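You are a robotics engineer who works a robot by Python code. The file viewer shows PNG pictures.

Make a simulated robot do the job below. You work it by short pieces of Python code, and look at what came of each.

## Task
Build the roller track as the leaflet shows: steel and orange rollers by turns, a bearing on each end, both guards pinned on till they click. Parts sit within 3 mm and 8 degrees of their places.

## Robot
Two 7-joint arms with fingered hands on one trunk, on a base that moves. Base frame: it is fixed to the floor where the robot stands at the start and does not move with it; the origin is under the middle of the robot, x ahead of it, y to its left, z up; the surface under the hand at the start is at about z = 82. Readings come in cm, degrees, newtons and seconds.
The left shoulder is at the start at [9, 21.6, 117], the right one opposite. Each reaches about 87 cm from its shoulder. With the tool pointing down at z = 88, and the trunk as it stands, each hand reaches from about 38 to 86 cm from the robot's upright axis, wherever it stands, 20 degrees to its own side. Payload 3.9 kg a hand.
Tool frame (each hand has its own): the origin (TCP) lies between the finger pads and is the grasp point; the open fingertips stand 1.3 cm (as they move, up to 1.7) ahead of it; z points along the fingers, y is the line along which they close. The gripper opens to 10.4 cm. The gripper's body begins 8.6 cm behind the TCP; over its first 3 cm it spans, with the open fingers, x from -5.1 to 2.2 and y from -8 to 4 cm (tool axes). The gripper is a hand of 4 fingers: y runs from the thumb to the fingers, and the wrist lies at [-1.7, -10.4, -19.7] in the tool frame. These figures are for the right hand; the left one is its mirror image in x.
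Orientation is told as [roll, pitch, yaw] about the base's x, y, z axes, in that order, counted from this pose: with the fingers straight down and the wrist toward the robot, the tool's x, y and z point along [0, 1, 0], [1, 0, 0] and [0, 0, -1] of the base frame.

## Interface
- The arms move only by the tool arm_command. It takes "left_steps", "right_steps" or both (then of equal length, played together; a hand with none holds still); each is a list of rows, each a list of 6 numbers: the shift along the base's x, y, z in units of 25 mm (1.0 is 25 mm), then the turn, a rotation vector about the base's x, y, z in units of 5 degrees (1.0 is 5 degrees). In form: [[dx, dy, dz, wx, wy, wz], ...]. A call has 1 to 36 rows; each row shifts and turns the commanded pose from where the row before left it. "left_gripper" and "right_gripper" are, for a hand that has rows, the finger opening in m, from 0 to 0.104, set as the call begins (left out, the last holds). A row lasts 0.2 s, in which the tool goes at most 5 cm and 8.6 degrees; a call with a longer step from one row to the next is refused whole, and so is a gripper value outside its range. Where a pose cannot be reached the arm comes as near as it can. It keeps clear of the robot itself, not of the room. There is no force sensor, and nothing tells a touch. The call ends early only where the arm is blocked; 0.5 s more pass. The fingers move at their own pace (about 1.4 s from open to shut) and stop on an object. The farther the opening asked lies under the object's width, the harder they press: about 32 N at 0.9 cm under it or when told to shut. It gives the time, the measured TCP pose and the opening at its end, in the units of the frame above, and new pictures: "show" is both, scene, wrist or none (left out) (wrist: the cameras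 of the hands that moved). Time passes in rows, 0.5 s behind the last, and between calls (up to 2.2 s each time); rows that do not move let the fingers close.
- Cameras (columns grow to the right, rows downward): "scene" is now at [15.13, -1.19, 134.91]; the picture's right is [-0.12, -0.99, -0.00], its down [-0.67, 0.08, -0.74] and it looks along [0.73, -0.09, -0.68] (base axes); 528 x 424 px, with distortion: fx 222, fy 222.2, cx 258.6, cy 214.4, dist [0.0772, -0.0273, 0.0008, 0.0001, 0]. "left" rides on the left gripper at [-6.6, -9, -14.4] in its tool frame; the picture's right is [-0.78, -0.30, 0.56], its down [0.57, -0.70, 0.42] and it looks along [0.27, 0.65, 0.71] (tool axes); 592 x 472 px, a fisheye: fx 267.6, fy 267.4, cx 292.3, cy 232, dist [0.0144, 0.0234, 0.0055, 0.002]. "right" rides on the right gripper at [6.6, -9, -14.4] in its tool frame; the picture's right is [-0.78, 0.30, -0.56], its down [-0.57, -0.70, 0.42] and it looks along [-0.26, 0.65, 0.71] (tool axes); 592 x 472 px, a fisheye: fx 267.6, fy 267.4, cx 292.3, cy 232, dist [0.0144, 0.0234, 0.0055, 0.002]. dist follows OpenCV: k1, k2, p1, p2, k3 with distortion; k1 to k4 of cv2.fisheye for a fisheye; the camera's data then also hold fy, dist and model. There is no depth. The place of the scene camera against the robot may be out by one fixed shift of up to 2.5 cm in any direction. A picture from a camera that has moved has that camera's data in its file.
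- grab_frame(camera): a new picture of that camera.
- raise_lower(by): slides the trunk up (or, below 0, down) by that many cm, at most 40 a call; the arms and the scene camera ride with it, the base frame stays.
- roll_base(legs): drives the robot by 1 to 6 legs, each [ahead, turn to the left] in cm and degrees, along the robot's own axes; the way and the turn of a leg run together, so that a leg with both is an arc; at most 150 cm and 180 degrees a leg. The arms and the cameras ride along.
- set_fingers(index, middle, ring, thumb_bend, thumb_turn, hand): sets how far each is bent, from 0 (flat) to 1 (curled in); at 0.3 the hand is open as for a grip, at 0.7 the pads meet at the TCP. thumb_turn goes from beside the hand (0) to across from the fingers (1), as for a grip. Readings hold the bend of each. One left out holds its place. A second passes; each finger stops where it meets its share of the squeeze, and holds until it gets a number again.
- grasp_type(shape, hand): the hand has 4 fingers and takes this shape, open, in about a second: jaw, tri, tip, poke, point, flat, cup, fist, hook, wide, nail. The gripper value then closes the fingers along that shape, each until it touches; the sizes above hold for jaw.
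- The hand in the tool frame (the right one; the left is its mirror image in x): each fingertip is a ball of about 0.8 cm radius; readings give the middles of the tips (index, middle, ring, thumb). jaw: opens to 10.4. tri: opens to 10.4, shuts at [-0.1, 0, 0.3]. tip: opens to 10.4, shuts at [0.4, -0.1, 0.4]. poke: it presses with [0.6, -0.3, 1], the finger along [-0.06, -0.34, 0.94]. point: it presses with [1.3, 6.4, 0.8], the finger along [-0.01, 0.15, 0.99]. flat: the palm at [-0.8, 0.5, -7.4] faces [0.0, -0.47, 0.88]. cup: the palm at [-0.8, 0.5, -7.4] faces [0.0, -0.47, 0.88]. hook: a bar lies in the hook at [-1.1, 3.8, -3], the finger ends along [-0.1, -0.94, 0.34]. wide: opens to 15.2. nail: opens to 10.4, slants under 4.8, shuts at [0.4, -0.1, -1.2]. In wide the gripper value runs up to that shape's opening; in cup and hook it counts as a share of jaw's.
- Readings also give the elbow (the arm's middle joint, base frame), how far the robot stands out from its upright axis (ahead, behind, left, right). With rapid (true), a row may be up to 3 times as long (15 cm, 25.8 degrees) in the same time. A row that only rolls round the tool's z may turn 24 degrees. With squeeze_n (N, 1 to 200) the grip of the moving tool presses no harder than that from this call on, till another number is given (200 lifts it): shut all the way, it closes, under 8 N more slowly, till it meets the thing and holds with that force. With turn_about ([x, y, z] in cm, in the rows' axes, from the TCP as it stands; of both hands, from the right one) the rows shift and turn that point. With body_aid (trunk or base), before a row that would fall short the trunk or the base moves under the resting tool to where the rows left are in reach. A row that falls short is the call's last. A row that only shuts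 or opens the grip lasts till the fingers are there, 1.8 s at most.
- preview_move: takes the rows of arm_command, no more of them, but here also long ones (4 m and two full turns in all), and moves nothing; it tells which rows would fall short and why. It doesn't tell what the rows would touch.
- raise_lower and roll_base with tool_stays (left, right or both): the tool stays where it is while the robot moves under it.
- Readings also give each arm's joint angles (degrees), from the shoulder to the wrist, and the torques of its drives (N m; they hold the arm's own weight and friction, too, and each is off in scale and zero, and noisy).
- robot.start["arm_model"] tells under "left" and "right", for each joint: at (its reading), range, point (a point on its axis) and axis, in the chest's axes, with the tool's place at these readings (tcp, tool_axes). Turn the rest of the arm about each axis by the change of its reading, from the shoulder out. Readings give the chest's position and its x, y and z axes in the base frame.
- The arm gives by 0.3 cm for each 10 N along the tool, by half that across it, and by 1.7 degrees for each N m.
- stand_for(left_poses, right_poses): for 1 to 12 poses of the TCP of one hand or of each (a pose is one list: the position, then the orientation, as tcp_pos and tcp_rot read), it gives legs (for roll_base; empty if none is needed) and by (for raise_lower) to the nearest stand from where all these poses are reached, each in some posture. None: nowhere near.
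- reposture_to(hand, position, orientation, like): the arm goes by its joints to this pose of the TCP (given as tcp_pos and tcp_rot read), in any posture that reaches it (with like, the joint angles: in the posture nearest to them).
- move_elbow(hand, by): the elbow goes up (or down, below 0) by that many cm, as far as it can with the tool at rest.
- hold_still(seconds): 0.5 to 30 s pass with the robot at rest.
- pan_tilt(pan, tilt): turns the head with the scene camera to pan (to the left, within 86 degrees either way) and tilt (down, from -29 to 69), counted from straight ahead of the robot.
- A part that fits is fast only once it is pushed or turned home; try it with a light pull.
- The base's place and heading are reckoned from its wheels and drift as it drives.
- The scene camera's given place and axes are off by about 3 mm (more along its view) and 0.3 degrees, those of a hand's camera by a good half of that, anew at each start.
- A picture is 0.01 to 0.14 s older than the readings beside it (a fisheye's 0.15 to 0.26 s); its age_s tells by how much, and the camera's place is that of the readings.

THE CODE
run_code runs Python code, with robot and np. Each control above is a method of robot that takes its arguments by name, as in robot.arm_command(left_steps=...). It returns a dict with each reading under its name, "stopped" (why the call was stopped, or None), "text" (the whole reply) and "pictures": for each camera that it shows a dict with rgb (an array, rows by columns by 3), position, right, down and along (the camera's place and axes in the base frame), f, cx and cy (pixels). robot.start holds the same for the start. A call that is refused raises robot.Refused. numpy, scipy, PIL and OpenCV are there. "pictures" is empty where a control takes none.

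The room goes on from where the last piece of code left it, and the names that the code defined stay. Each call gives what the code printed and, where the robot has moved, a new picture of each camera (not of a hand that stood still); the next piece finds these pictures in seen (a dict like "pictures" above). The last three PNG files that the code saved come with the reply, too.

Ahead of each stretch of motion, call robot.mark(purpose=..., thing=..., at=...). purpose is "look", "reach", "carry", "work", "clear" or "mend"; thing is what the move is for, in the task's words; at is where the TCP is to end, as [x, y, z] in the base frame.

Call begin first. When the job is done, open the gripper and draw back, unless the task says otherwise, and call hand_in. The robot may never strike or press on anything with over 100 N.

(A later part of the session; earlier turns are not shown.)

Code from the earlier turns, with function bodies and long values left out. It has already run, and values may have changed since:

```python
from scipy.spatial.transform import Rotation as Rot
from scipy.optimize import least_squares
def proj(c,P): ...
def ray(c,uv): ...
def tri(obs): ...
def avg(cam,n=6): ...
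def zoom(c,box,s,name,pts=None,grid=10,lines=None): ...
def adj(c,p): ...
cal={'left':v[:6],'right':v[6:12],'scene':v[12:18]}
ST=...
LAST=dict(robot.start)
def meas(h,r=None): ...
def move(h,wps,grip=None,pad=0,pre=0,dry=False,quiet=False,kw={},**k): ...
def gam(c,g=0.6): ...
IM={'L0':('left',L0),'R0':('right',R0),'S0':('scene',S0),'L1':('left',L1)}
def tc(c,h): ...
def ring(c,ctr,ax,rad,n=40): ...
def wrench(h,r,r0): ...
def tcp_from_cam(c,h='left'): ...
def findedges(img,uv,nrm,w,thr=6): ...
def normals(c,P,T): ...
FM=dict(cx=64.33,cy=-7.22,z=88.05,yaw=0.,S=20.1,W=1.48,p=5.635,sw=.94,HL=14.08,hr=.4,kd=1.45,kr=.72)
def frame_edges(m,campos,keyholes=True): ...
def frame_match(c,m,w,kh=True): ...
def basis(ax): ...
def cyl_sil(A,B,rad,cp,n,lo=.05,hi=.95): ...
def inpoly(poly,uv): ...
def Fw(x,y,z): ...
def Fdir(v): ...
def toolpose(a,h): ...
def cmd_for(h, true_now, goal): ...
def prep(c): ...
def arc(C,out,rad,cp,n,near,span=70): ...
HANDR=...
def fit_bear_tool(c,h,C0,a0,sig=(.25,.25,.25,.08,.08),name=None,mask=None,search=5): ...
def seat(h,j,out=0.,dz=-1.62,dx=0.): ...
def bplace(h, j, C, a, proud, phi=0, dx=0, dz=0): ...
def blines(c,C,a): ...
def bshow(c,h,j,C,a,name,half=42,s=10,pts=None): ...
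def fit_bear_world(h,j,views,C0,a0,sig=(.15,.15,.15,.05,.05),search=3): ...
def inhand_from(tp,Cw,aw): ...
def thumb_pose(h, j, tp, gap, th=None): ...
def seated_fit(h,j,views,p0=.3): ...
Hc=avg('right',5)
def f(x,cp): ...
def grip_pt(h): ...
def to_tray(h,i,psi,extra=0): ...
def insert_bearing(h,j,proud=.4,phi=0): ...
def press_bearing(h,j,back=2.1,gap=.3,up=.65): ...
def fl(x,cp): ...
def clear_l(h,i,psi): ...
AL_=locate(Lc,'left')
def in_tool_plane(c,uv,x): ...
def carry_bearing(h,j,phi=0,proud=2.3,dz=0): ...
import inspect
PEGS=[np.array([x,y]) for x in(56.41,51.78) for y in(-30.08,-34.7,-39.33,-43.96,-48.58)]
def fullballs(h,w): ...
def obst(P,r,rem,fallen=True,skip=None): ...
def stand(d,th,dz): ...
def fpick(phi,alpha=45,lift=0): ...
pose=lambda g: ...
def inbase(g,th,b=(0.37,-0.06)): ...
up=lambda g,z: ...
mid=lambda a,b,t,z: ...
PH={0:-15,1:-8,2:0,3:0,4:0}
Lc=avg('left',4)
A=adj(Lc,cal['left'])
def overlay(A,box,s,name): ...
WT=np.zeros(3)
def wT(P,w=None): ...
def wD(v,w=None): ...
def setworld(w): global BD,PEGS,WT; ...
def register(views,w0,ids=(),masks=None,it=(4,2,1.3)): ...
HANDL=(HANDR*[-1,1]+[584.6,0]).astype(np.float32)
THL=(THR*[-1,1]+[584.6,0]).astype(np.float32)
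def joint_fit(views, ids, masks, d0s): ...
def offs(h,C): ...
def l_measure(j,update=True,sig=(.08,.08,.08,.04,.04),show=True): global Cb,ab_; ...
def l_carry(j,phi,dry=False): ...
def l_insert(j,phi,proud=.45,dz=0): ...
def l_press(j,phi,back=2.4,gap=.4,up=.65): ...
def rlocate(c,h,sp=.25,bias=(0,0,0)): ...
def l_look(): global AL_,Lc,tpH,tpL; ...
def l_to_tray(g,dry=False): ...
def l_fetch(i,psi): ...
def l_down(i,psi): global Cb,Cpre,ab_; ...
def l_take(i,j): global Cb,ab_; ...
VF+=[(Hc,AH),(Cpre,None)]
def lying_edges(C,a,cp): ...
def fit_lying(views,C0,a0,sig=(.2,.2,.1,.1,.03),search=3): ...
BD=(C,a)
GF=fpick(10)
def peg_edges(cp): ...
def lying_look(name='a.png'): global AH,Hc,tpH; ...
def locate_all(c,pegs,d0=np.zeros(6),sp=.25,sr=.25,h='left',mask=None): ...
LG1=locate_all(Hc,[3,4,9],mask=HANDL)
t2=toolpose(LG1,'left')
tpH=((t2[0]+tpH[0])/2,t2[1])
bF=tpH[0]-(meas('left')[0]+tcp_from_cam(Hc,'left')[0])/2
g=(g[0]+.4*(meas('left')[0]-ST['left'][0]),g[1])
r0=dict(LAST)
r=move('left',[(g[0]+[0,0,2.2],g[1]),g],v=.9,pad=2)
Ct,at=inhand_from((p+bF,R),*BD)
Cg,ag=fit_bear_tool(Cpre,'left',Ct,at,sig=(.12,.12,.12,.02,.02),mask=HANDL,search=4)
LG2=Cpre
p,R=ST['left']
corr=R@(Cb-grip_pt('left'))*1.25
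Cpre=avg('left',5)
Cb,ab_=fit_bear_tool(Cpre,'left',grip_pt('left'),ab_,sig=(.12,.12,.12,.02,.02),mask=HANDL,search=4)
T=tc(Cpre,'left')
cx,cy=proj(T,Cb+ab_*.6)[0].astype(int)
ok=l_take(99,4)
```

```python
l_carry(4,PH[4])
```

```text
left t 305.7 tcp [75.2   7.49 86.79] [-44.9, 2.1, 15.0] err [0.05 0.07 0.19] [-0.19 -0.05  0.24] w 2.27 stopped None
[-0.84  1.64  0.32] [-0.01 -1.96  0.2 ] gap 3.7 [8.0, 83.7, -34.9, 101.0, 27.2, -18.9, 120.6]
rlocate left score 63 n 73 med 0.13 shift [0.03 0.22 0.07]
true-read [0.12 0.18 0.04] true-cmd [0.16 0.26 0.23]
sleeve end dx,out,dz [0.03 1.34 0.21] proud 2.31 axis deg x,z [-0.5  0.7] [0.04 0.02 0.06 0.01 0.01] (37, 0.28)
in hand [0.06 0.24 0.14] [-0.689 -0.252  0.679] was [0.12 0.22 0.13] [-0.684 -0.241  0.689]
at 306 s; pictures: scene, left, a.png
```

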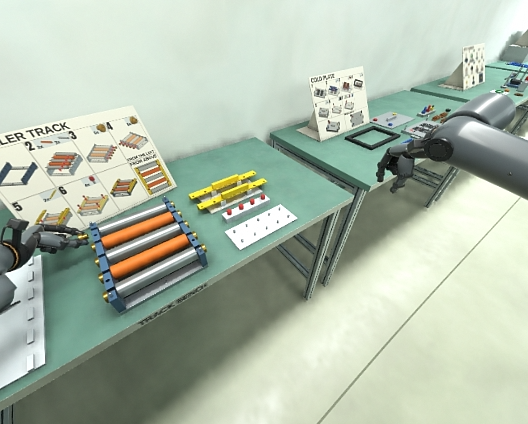

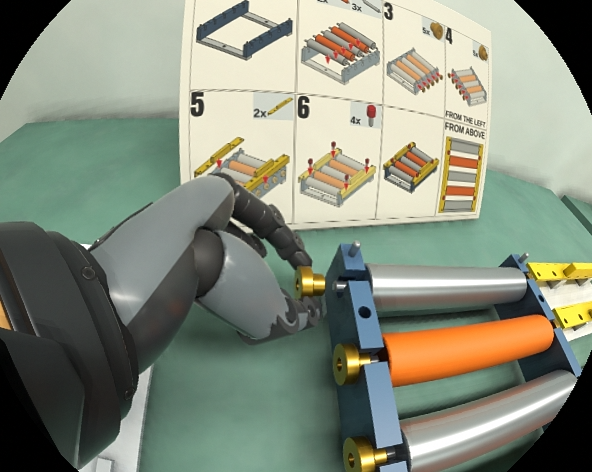

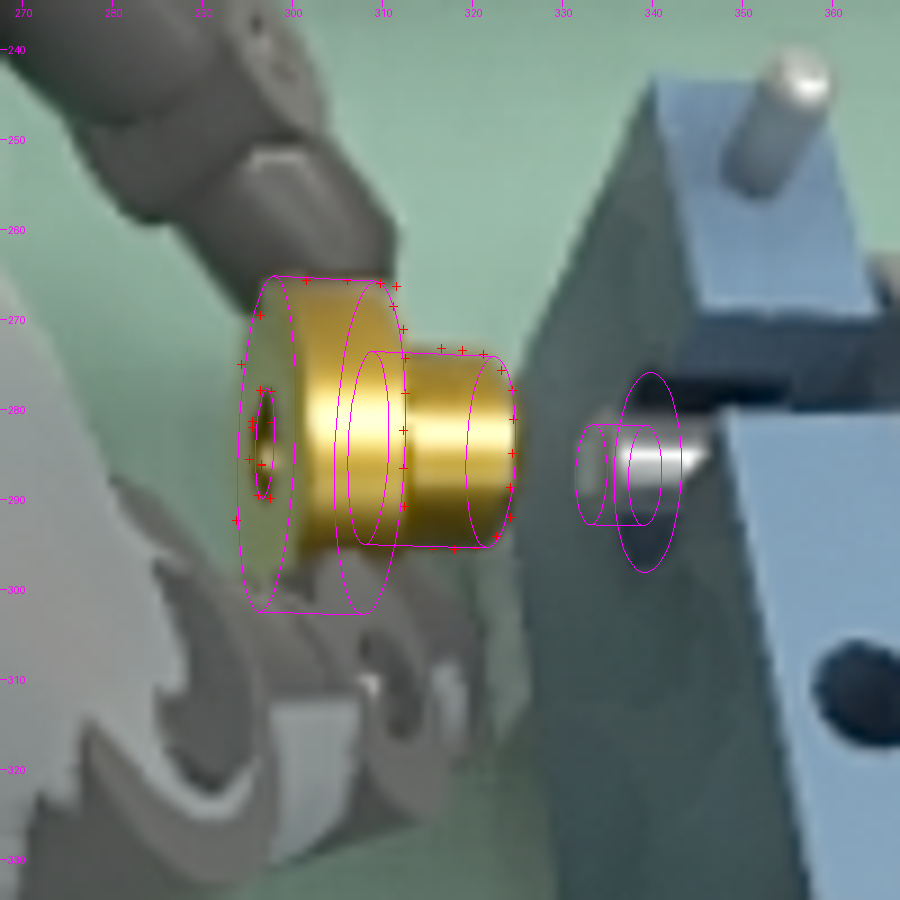

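```python
h='left'; j=4; phi=PH[4]
robot.mark(purpose='work',thing='bearing',at=[float(x) for x in np.round(bplace(h,j,Cb,ab_,0,phi)[0],1)])
def yawed(g,deg):
    E=g[0]+g[1]@(Cb+ab_*1.77); Q=Rot.from_euler('z',deg,degrees=True).as_matrix(); return E+Q@(g[0]-E),Q@g[1]
hedge=.35*(meas(h)[0]-ST[h][0])
g1=cmd_for(h,tpH,yawed(bplace(h,j,Cb,ab_,1.9,phi),-1)); g2=cmd_for(h,tpH,yawed(bplace(h,j,Cb,ab_,.5,phi),-3)); r0=dict(LAST)
r=move(h,[(g1[0]+hedge,g1[1]),(g2[0]+hedge,g2[1])],v=.45,w=2,pad=2,rnd=.2); ft=np.array(r[h+'_fingertips']); print(ft[0],ft[3],wrench(h,r,r0)[0])
l_look(); Cw,aw=tpH[0]+tpH[1]@Cb,tpH[1]@ab_; d=Cw-seat(h,j); print('by hand: proud',round(d[1]-.8,2),np.round(d,2))
Cw2,aw2,M=fit_bear_world(h,j,[(AL_,THL)],Cw,aw,sig=(.08,.12,.06,.06,.06))
bshow(AL_,h,j,Cw2,aw2,'a.png',50,9,pts=M[0][0][M[0][2]])
```

```text
left t 307.4 tcp [75.22  5.95 86.72] [-44.5, 2.2, 12.0] err [-0.03  0.31  0.25] [-0.2   0.04  0.07] w 2.32 stopped None
[-0.84  1.65  0.29] [ 0.09 -1.92  0.11] [-3.2  4.6  1.5]
rlocate left score 63 n 73 med 0.13 shift [0.07 0.22 0.06]
true-read [ 0.22  0.17 -0.01] true-cmd [0.19 0.48 0.24]
by hand: proud 0.75 [0.12 1.55 0.07]
sleeve end dx,out,dz [-0.04 -0.15  0.21] proud 0.82 axis deg x,z [-4.8  6.1] [0.04 0.02 0.05 0.01 0.01] (35, 0.36)
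at 307 s; pictures: scene, left, a.png
```

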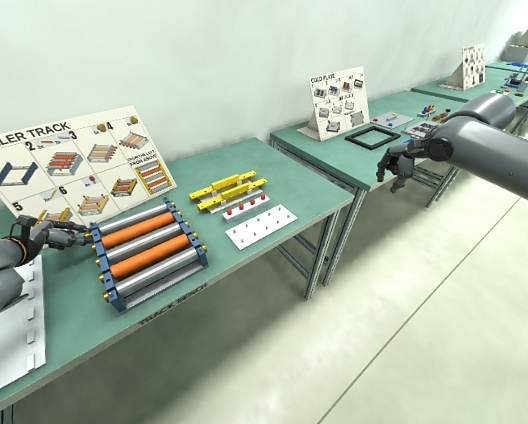

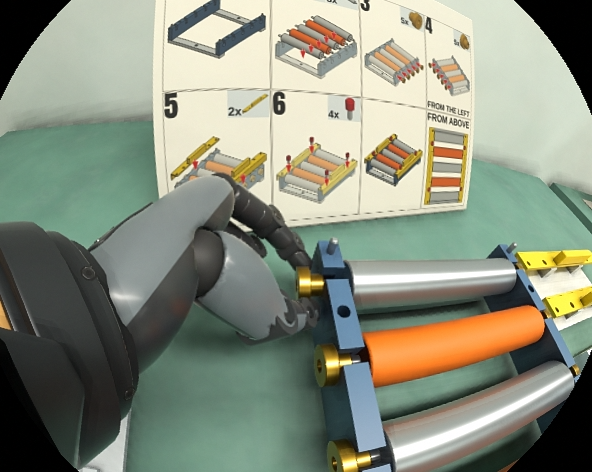

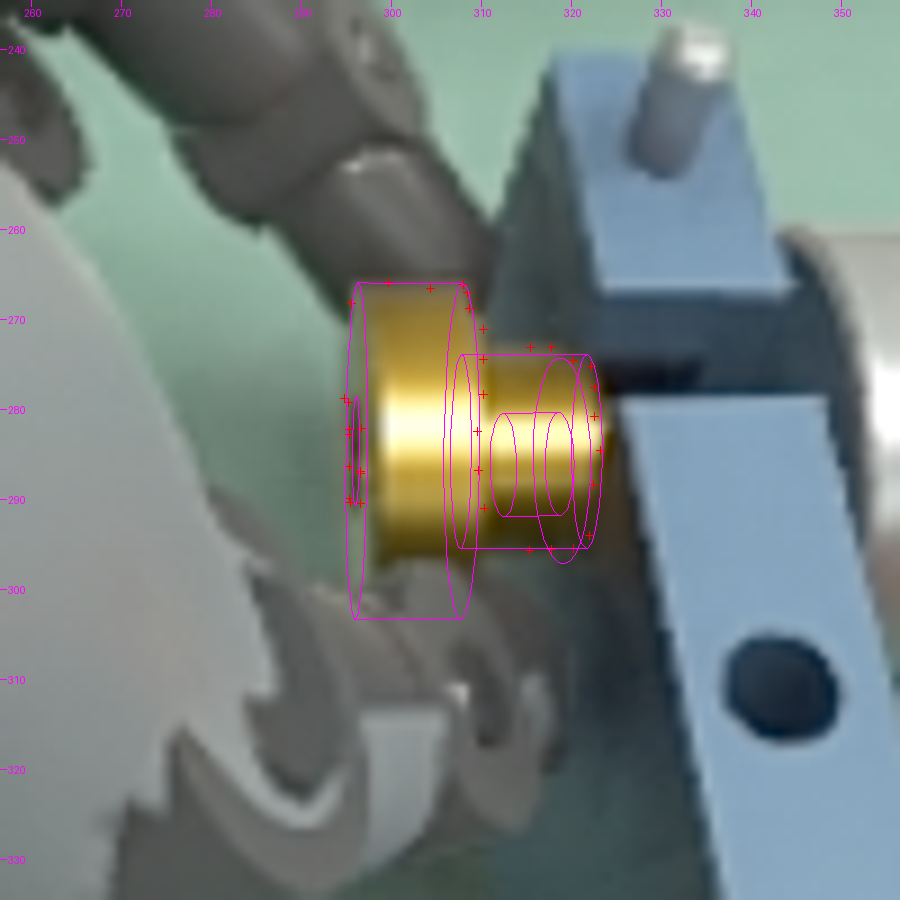

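```python
c=avg('left',10); AL_['rgb']=c['rgb']
for k in list(AL_):
    if k not in c and k not in('position','right','down','along'): print(k)
zoom(gam(c,.55),(290,255,360,315),16,'a.png')
# roller end against the rail, for the axle's place
L=[]
for sh in(0,):
    L+=[ring(AL_,Fw((j-2)*FM['p'],9.0+sh,-1.62-.38*0),Fdir([0,1,0]),1.8)]
L+=[ring(AL_,seat('left',j,0),Fdir([0,1,0]),.8)]
zoom(gam(c,.7),(290,240,380,330),10,'b.png',lines=L)
```

```text
fimg
lin
at 307 s; pictures: a.png, b.png
```

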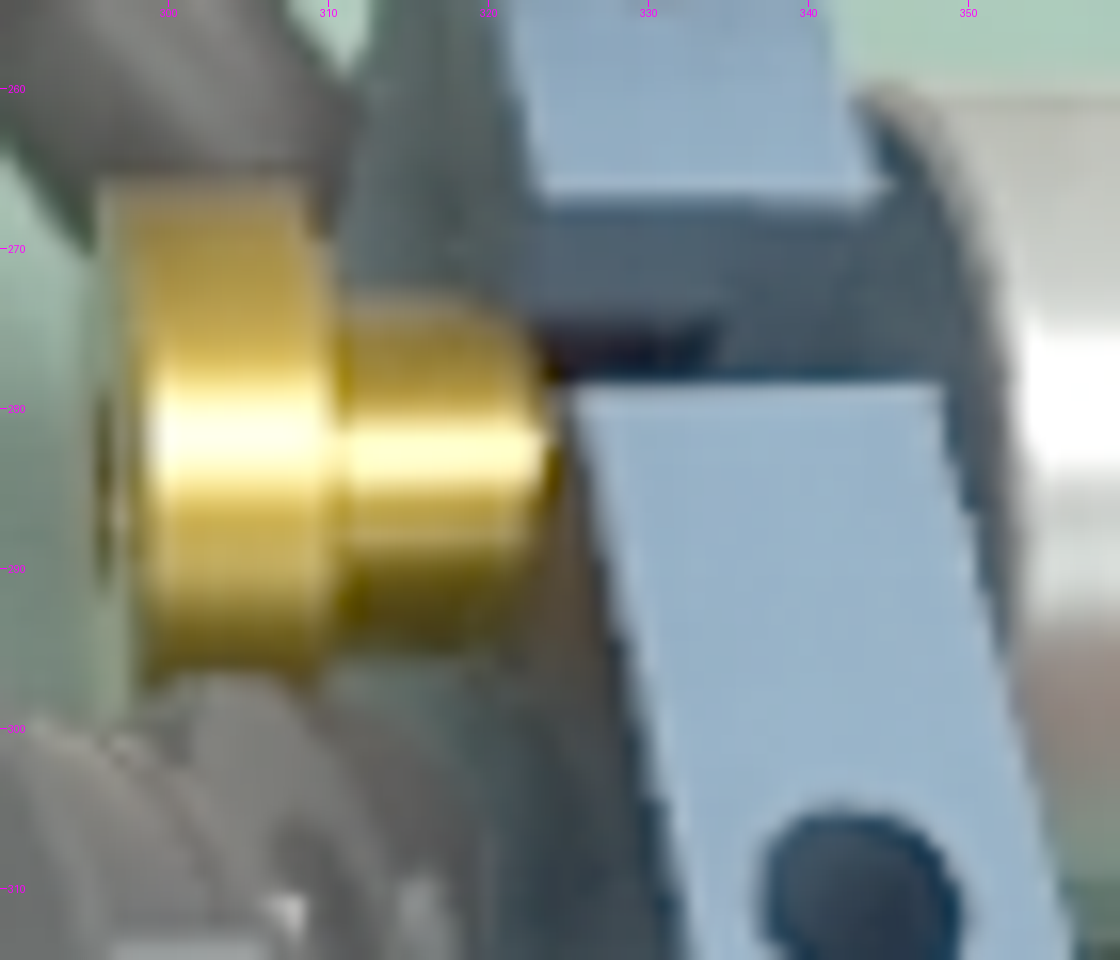

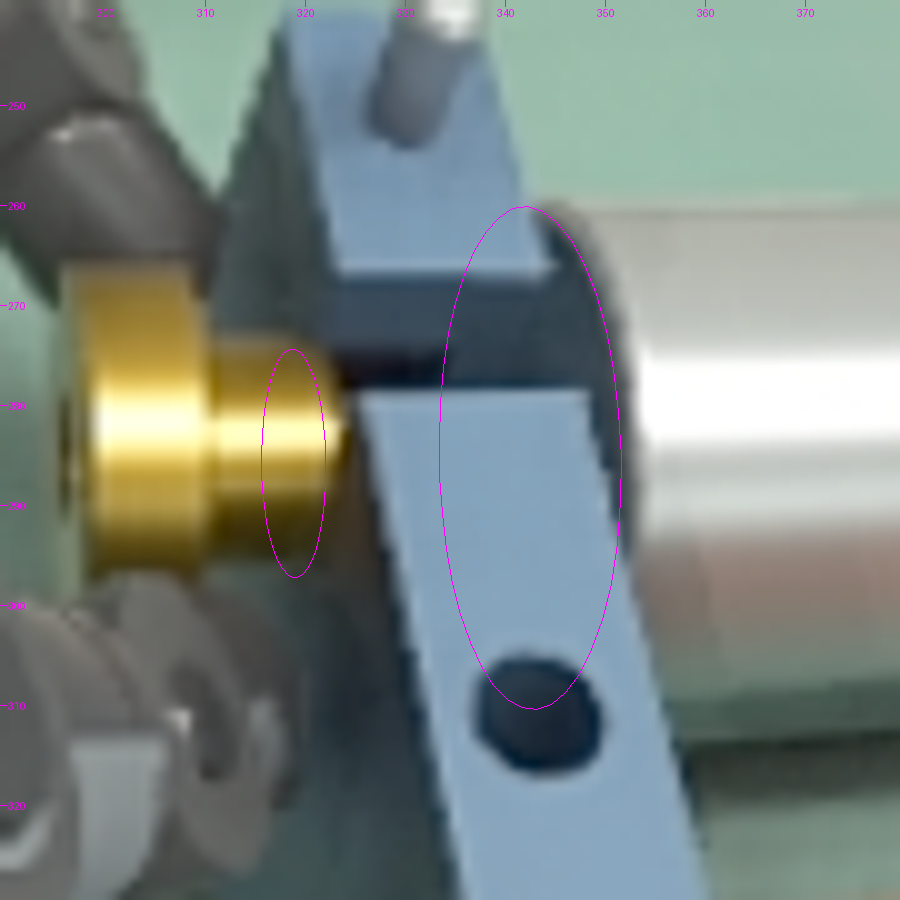

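```python
def l_press2(j,back=2.5,gap=.4,off=(0,0,.65)):
    h='left'; p,R=ST[h]; TH=np.array([0,-2.55,.3])
    hedge=.7*(meas(h)[0]-ST[h][0])+np.array(off)
    g=cmd_for(h,tpH,thumb_pose(h,j,tpH,back,TH)); g2=cmd_for(h,tpH,thumb_pose(h,j,tpH,gap,TH)); g=(g[0]+hedge,g[1]); g2=(g2[0]+hedge,g2[1])
    n=Fdir([0,1,0]); r0=dict(LAST)
    r=move(h,[(p+n*((g[0]-p)@n),R),g,(g2[0],g2[1],.4)],grip=3.3,pre=2,v=1.,pad=1,rnd=.45); print(r[h+'_fingertips'][3],wrench(h,r,r0)[0])
    l_look(); Cw,aw=seated_fit(h,j,[(AL_,None)],.1); print('thumb rel seat',np.round(tpH[0]+tpH[1]@np.array(LAST[h+'_fingertips'][3])-seat(h,j),2))
    bshow(AL_,h,j,Cw,aw,'a.png',50,9)
l_press2(4,off=(-.2,0,.85))
```

```text
left t 311.5 tcp [77.72  6.66 87.45] [-44.3, 2.2, 12.0] err [0.13 0.42 0.05] [-0.01  0.08  0.07] w 3.34 stopped None
[0.15, -2.3, 0.2] [-5.   2.1 -0.3]
rlocate left score 56 n 67 med 0.17 shift [0.16 0.27 0.12]
true-read [0.13 0.22 0.11] true-cmd [0.26 0.64 0.15]
bearing left 4 proud [0.05 0.09 0.03] (18, 0.22) 14
thumb rel seat [0.04 1.8  0.9 ]
at 312 s; pictures: scene, left, a.png
```

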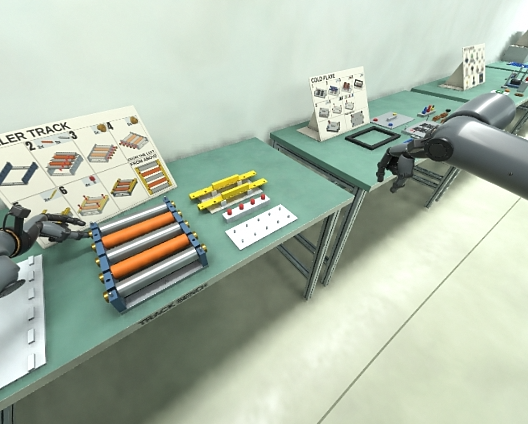

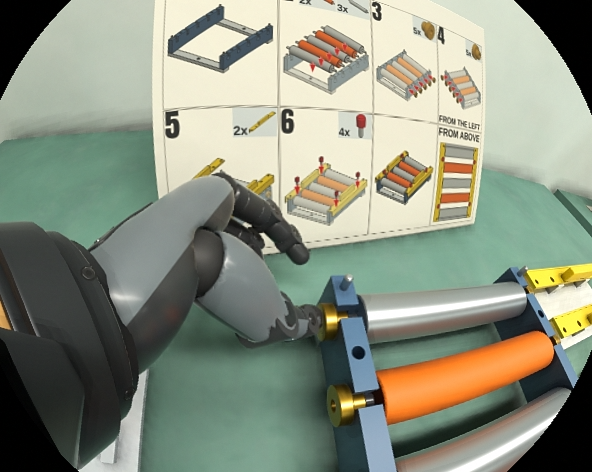

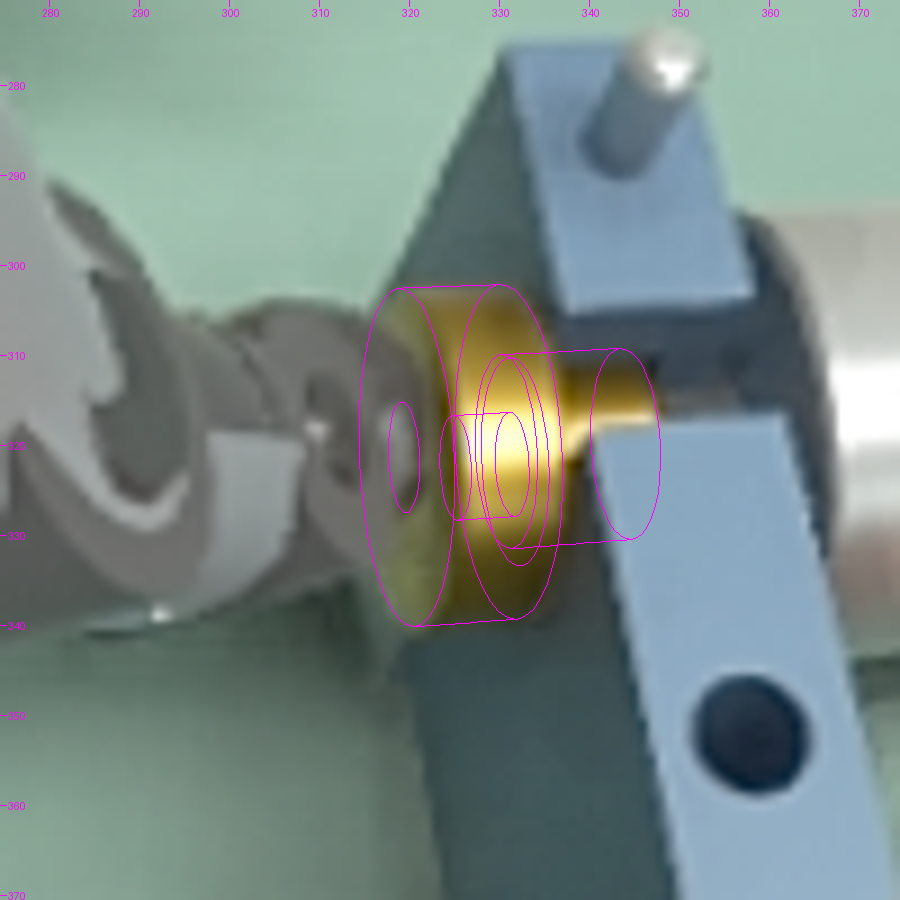

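```python
Lend=Lc
zoom(gam(LG1,1.2),(260,120,480,270),6.5,'a.png')
zoom(gam(LG2,1.2),(260,105,490,260),6.5,'b.png')
zoom(gam(Lend,1),(490,240,592,350),9,'c.png')
```

```text
at 312 s; pictures: a.png, b.png, c.png
```

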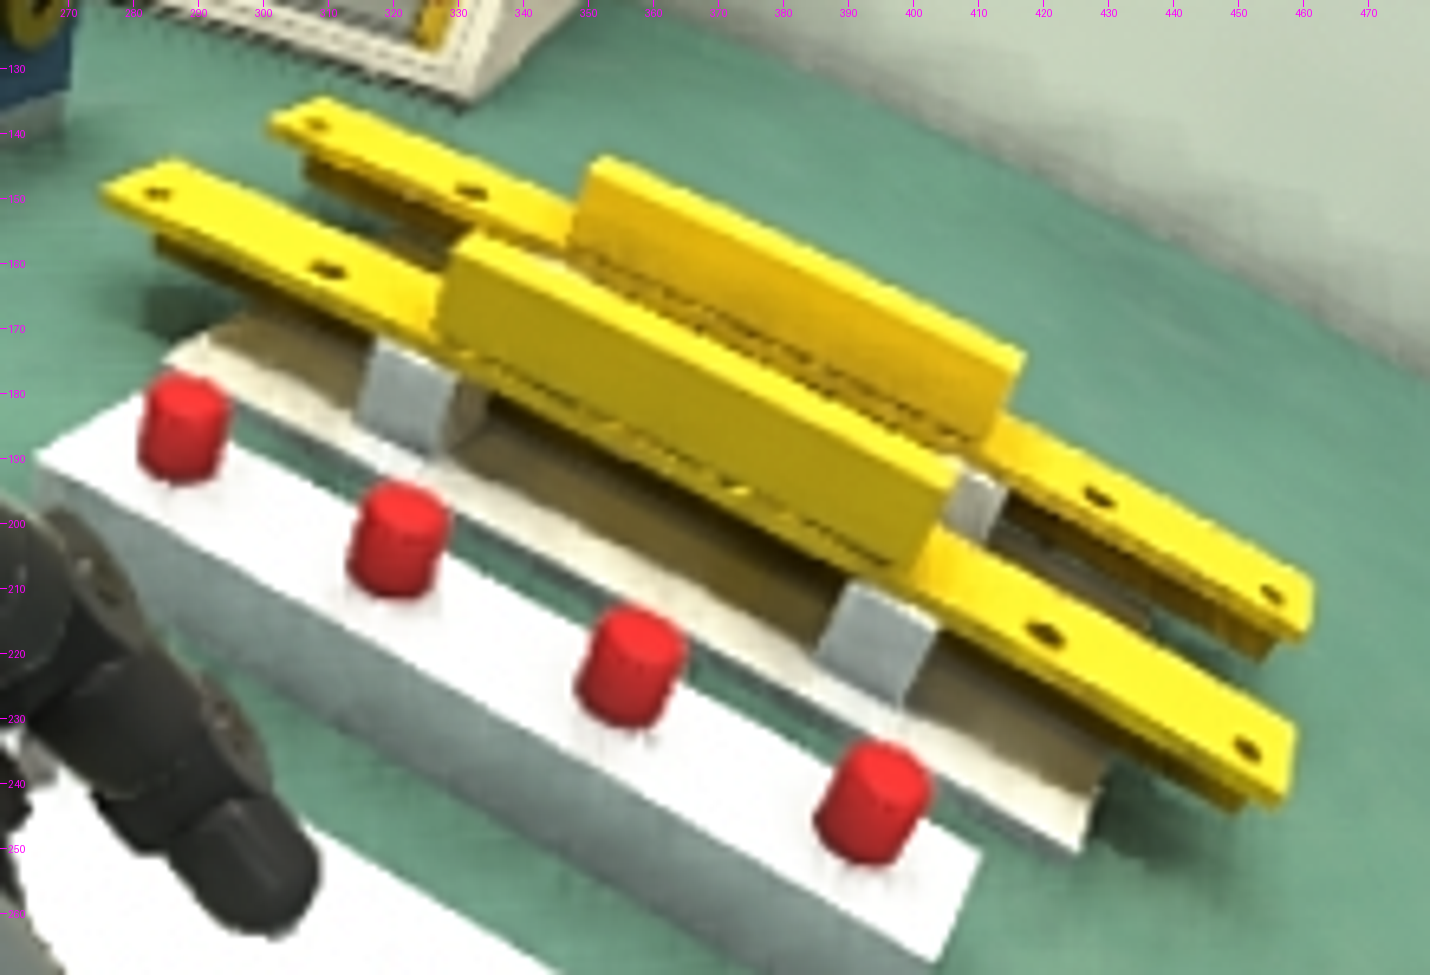

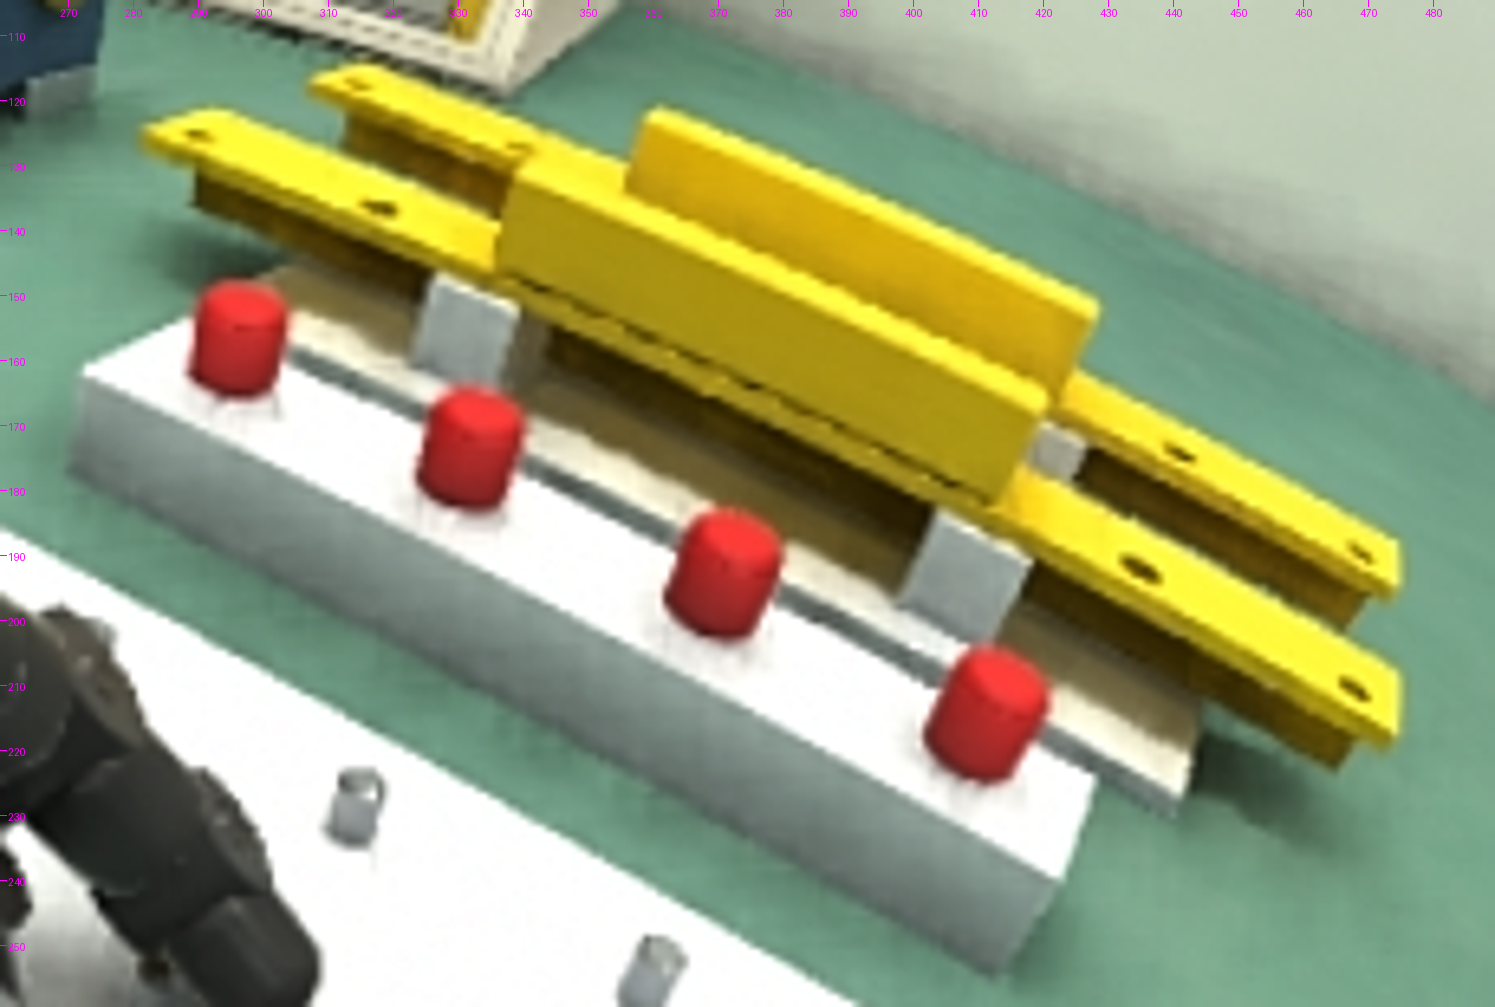

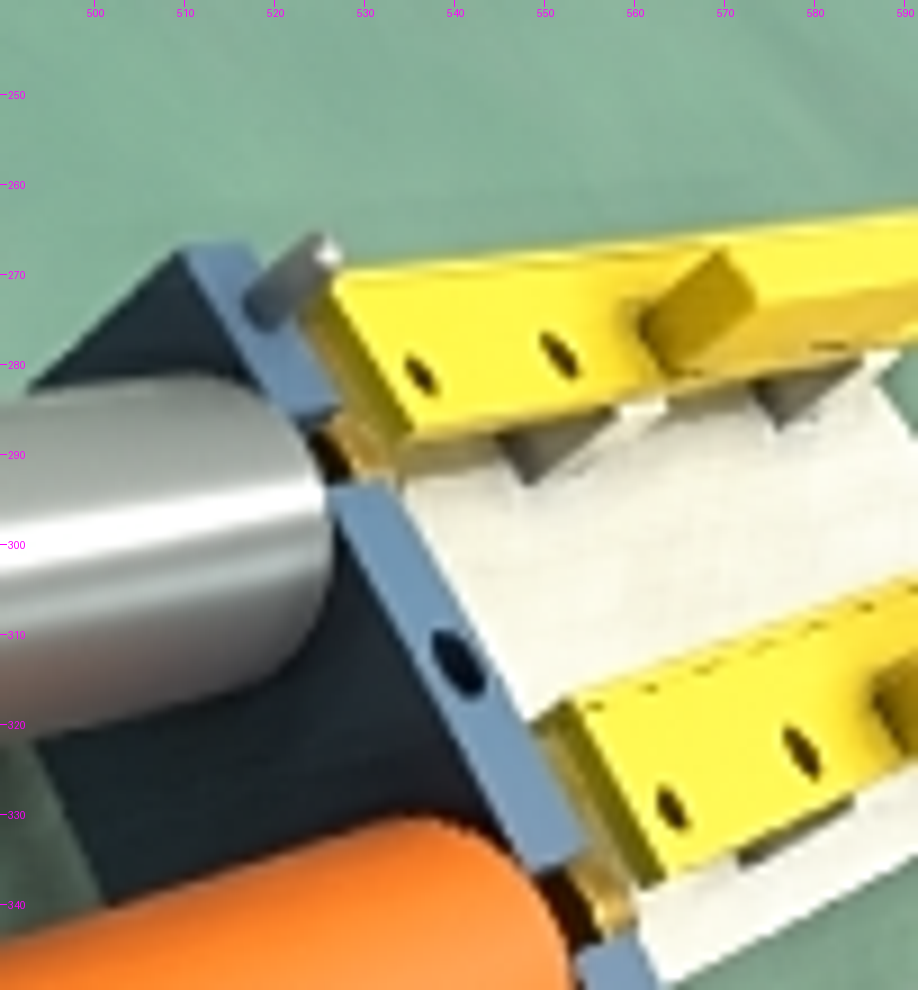

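```python
def camT(c,w,inv=False):
    o=dict(c); Q=Rot.from_euler('z',w[2],degrees=True).as_matrix(); t=np.array([w[0],w[1],0])
    if inv: o['position']=Q.T@(c['position']-t); Q=Q.T
    else: o['position']=Q@c['position']+t
    for k in('right','down','along'): o[k]=Q@c[k]
    return o
W1=WT.copy()
LG2a=locate_all(LG2,[2,3,4,9],d0=np.array([.14,-.1,.03,0,.1,.1]),mask=HANDL)
Apost=rlocate(Lc if False else A,'left') if False else A
VW={'LG1':camT(LG1,W1,True),'LG2':camT(LG2a,W1,True),'Lend':camT(AL_,W1,True),'A':camT(A,W1,True),'F0':camT(VF[0][1],W1,True),'F2':camT(VF[2][1],W1,True)}
setworld([0,0,0]); VW['RG']=rlocate(IM['RG'],'right'); setworld(W1)
def triX(obs):
    Ms=np.zeros((3,3));b=np.zeros(3)
    for k,uv in obs:
        c=VW[k]; d=np.array(ray(c,*uv)) if False else None
    return None
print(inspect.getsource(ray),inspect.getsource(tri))
GM=dict(t0=.75,t1=2.1,th=.4,HL=14.05,r0=-.65,r1=.65,RL=5.2,rh=2.1,st=.3,sd=2.3,hs=13.08,ps=8.435,rd=.3,rp=.4)
GP=[np.array([70.8,-39.45,84.9,0.]),np.array([77.9,-39.45,84.9,0.])]
def gboxes(m): return [((-m['t0'],-m['HL'],-m['th']),(m['t1'],m['HL'],0)),((m['r0'],-m['RL'],0),(m['r1'],m['RL'],m['rh'])),((m['t1']-m['st'],-m['HL'],-m['sd']),(m['t1'],m['HL'],-m['th']))]
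def gpose(g): return np.array(g[:3]),Rot.from_euler('z',g[3],degrees=True).as_matrix()
def gwire(c,m,pose,skirt=True):
    p,R=pose; L=[]
    for lo,hi in gboxes(m)[:3 if skirt else 2]:
        V=np.array([[(lo,hi)[(i>>k)&1][k] for k in range(3)] for i in range(8)])
        for i in range(8):
            for k in range(3):
                if not (i>>k)&1: L.append(proj(c,p+(V[i]+np.linspace(0,1,12)[:,None]*(V[i|1<<k]-V[i]))@R.T))
    for s,r_ in((m['hs'],m['rd']),(-m['hs'],m['rd']),(m['ps'],m['rp']),(-m['ps'],m['rp'])): L.append(ring(c,p+R@[0,s,0],R[:,2],r_))
    return L
zoom(gam(VW['LG1'],1.2),(260,120,480,270),6.5,'a.png',lines=sum([gwire(VW['LG1'],GM,gpose(g)) for g in GP],[]))
zoom(gam(VW['RG'],1.2),(130,135,340,320),6,'b.png',lines=sum([gwire(VW['RG'],GM,gpose(g)) for g in GP],[]))
```

```text
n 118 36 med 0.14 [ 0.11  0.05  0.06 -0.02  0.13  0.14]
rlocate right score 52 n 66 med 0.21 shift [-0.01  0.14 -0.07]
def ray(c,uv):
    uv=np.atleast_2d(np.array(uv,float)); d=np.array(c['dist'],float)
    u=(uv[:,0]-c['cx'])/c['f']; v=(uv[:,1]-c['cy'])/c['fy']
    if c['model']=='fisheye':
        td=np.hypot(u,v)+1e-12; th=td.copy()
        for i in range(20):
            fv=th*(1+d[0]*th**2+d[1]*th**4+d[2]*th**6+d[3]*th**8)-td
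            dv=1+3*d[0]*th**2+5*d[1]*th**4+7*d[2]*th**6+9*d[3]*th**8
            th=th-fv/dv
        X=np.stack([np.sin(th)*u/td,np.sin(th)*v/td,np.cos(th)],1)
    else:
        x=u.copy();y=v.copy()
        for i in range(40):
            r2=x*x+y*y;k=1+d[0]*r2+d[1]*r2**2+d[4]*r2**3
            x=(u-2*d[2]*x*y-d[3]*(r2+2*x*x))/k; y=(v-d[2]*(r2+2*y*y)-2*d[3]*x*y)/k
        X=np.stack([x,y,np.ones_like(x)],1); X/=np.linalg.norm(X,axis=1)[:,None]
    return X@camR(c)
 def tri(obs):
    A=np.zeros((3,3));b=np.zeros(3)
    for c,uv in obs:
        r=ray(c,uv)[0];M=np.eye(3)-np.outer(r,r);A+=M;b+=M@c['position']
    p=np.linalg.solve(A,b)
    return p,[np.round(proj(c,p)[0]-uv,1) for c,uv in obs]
at 312 s; pictures: a.png, b.png
```

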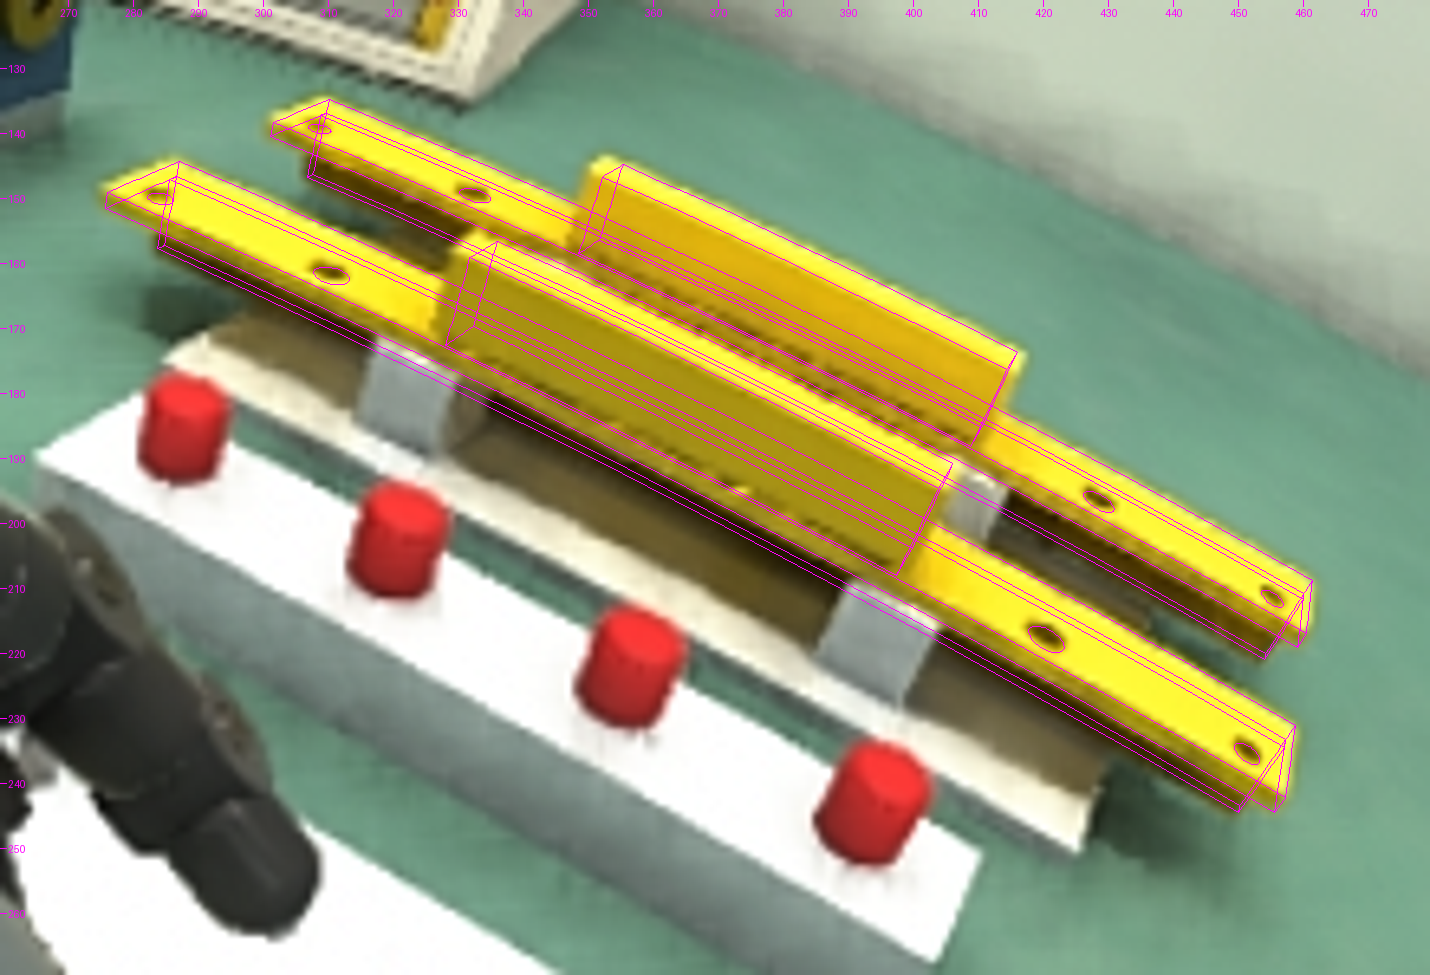

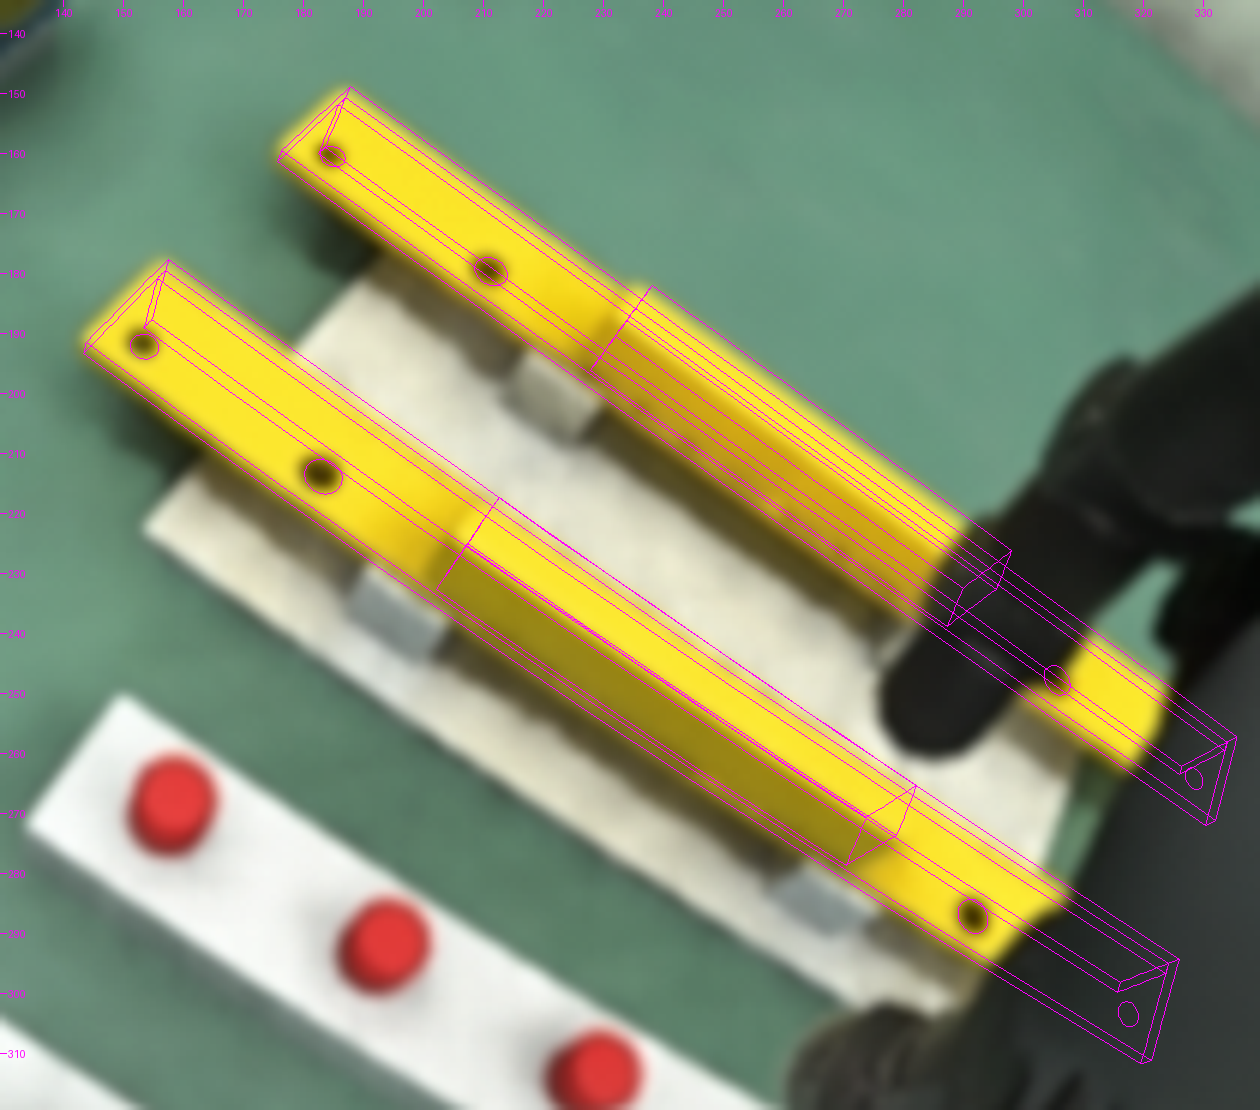

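```python
def gedges_local(m):
    P=[];T=[]
    def add(a,b,n): 
        a=np.array(a,float);b=np.array(b,float); t=(np.arange(n)+.5)/n; P.append(a+(b-a)*t[:,None]); T.append(np.tile(basis(b-a),(n,1)))
    t0,t1,th,HL,r0,r1,RL,rh,st,sd=[m[k] for k in('t0','t1','th','HL','r0','r1','RL','rh','st','sd')]
    for s in(1,-1):
        add((-t0,s*(RL+.4),0),(-t0,s*HL,0),8); add((t1,0,0),(t1,s*HL,0),12); add((-t0,0,-th),(-t0,s*HL,-th),12)
        add((-t0,s*HL,0),(t1,s*HL,0),5); add((-t0,s*HL,-th),(t1-st,s*HL,-th),3)
        add((t1-st,0,-sd),(t1-st,s*HL,-sd),8); add((t1,0,-sd),(t1,s*HL,-sd),8); add((t1-st,s*HL,-th-.2),(t1-st,s*HL,-sd),3); add((t1,s*HL,-th),(t1,s*HL,-sd),3)
        for r_ in(r0,r1): add((r_,0,rh),(r_,s*RL,rh),6); add((r_,s*RL,.2),(r_,s*RL,rh),4)
        add((r0,s*RL,rh),(r1,s*RL,rh),3)
        an=np.linspace(0,2*np.pi,9)[:-1]
        for y,r_ in((m['hs'],m['rd']),(m['ps'],m['rp'])):
            P.append(np.c_[r_*np.cos(an),s*y+r_*np.sin(an),0*an]); T.append(np.c_[-np.sin(an),np.cos(an),0*an])
    return np.vstack(P),np.vstack(T)
def occluded(P,cp,boxes,eps=.04):
    occ=np.zeros(len(P),bool)
    for (p,R),lo,hi in boxes:
        o=(P-p)@R; d=(cp-P)@R; d=np.where(np.abs(d)<1e-9,1e-9,d); a=(np.array(lo)+eps-o)/d; b=(np.array(hi)-eps-o)/d
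        t0=np.minimum(a,b).max(1); t1=np.maximum(a,b).min(1); occ|=(t1>np.maximum(t0,0))&(t0<1)
    return occ
isyel=lambda c:(c[:,0]>c[:,2]*1.7+8)&(c[:,1]>c[:,2]*1.5+5)&(c[:,0]<c[:,1]*1.6)&(c[:,0]>c[:,1]*.9)
keys=['t0','t1','th','HL','r0','r1','RL','rh','st','sd','hs','ps','rd','rp']; names=['LG1','LG2','Lend','A','F0','F2','RG']
HOPEN=np.array([[0,215],[130,200],[200,168],[245,172],[305,215],[300,235],[270,235],[265,260],[350,350],[345,388],[235,358],[190,305],[140,400],[0,472]],np.float32)
MK={'LG1':HANDL,'LG2':HANDL,'Lend':HANDL,'A':HOPEN,'F0':HANDL,'F2':HANDL,'RG':HANDR}
x0=np.r_[[GM[k] for k in keys],GP[0],GP[1],np.zeros(6*len(names))]; x0[6]=5.4; x=x0.copy(); nk=len(keys)
sig=np.r_[[.3]*nk,[.3,.3,.3,.5]*2,([.08]*3+[.12]*3)*len(names)]
def unpack(x): return dict(zip(keys,x[:nk])),[x[nk:nk+4],x[nk+4:nk+8]]
def gall(x):
    m,gp=unpack(x); P,T=gedges_local(m); return np.vstack([P@gpose(g)[1].T+gpose(g)[0] for g in gp]),np.vstack([T@gpose(g)[1].T for g in gp])
for w in(2,1.5,1.2):
    m,gp=unpack(x); bx=[(gpose(g),lo,hi) for g in gp for lo,hi in gboxes(m)]; P,T=gall(x); M=[]
    for vi,nm in enumerate(names):
        c=adj(VW[nm],x[nk+8+6*vi:nk+14+6*vi]); uv,n=normals(c,P,T); e,ok,ca,cb=findedges(prep(c),uv,n,w,8)
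        ok&=~occluded(P,c['position'],bx)&~inpoly(MK[nm],uv)&(isyel(ca)|isyel(cb))&(np.hypot(uv[:,0]-292,uv[:,1]-232)<310); M.append((e,n,ok))
    def res(x):
        P,T=gall(x); r=[(x-x0)/sig]
        for vi,nm in enumerate(names):
            e,n,ok=M[vi]; q=((proj(adj(VW[nm],x[nk+8+6*vi:nk+14+6*vi]),P[ok])-e[ok])*n[ok]).sum(1)/.5; r.append(np.sign(q)*1.2*np.sqrt(np.log1p((q/1.2)**2)))
        return np.concatenate(r)
    s=least_squares(res,x,max_nfev=15); x=s.x
GM,GP=unpack(x); print({k:round(v,2) for k,v in GM.items()},np.round(GP,2),[int(m_[2].sum()) for m_ in M],np.median(np.abs(s.fun[len(x):]))*.5); print(np.round(x[nk+8:].reshape(-1,6),2))
for vi,nm in enumerate(names): VW[nm]=adj(VW[nm],x[nk+8+6*vi:nk+14+6*vi])
zoom(gam(VW['LG2'],1.2),(260,105,490,260),6.5,'a.png',lines=sum([gwire(VW['LG2'],GM,gpose(g)) for g in GP],[]))
zoom(gam(VW['Lend'],1),(490,240,592,350),9,'b.png',lines=sum([gwire(VW['Lend'],GM,gpose(g)) for g in GP],[]))
```

```text
{'t0': np.float64(0.85), 't1': np.float64(1.94), 'th': np.float64(0.45), 'HL': np.float64(14.08), 'r0': np.float64(-0.8), 'r1': np.float64(0.52), 'RL': np.float64(5.48), 'rh': np.float64(2.1), 'st': np.float64(0.19), 'sd': np.float64(2.53), 'hs': np.float64(13.06), 'ps': np.float64(8.43), 'rd': np.float64(0.32), 'rp': np.float64(0.38)} [[ 70.69 -39.42  84.99  -0.13]
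 [ 77.73 -39.45  84.98  -0.1 ]] [298, 287, 140, 50, 106, 123, 184] 0.18510441137771255
[[ 0.02  0.    0.01  0.08  0.01 -0.07]
 [ 0.01  0.02 -0.01  0.07 -0.03 -0.04]
 [-0.01  0.01 -0.03  0.01 -0.01  0.04]
 [-0.01 -0.   -0.01  0.    0.01  0.03]
 [ 0.    0.01  0.03  0.04 -0.06 -0.07]
 [ 0.03  0.03  0.03  0.08 -0.04 -0.04]
 [ 0.02  0.03 -0.03  0.08 -0.02 -0.01]]
at 312 s; pictures: a.png, b.png
```

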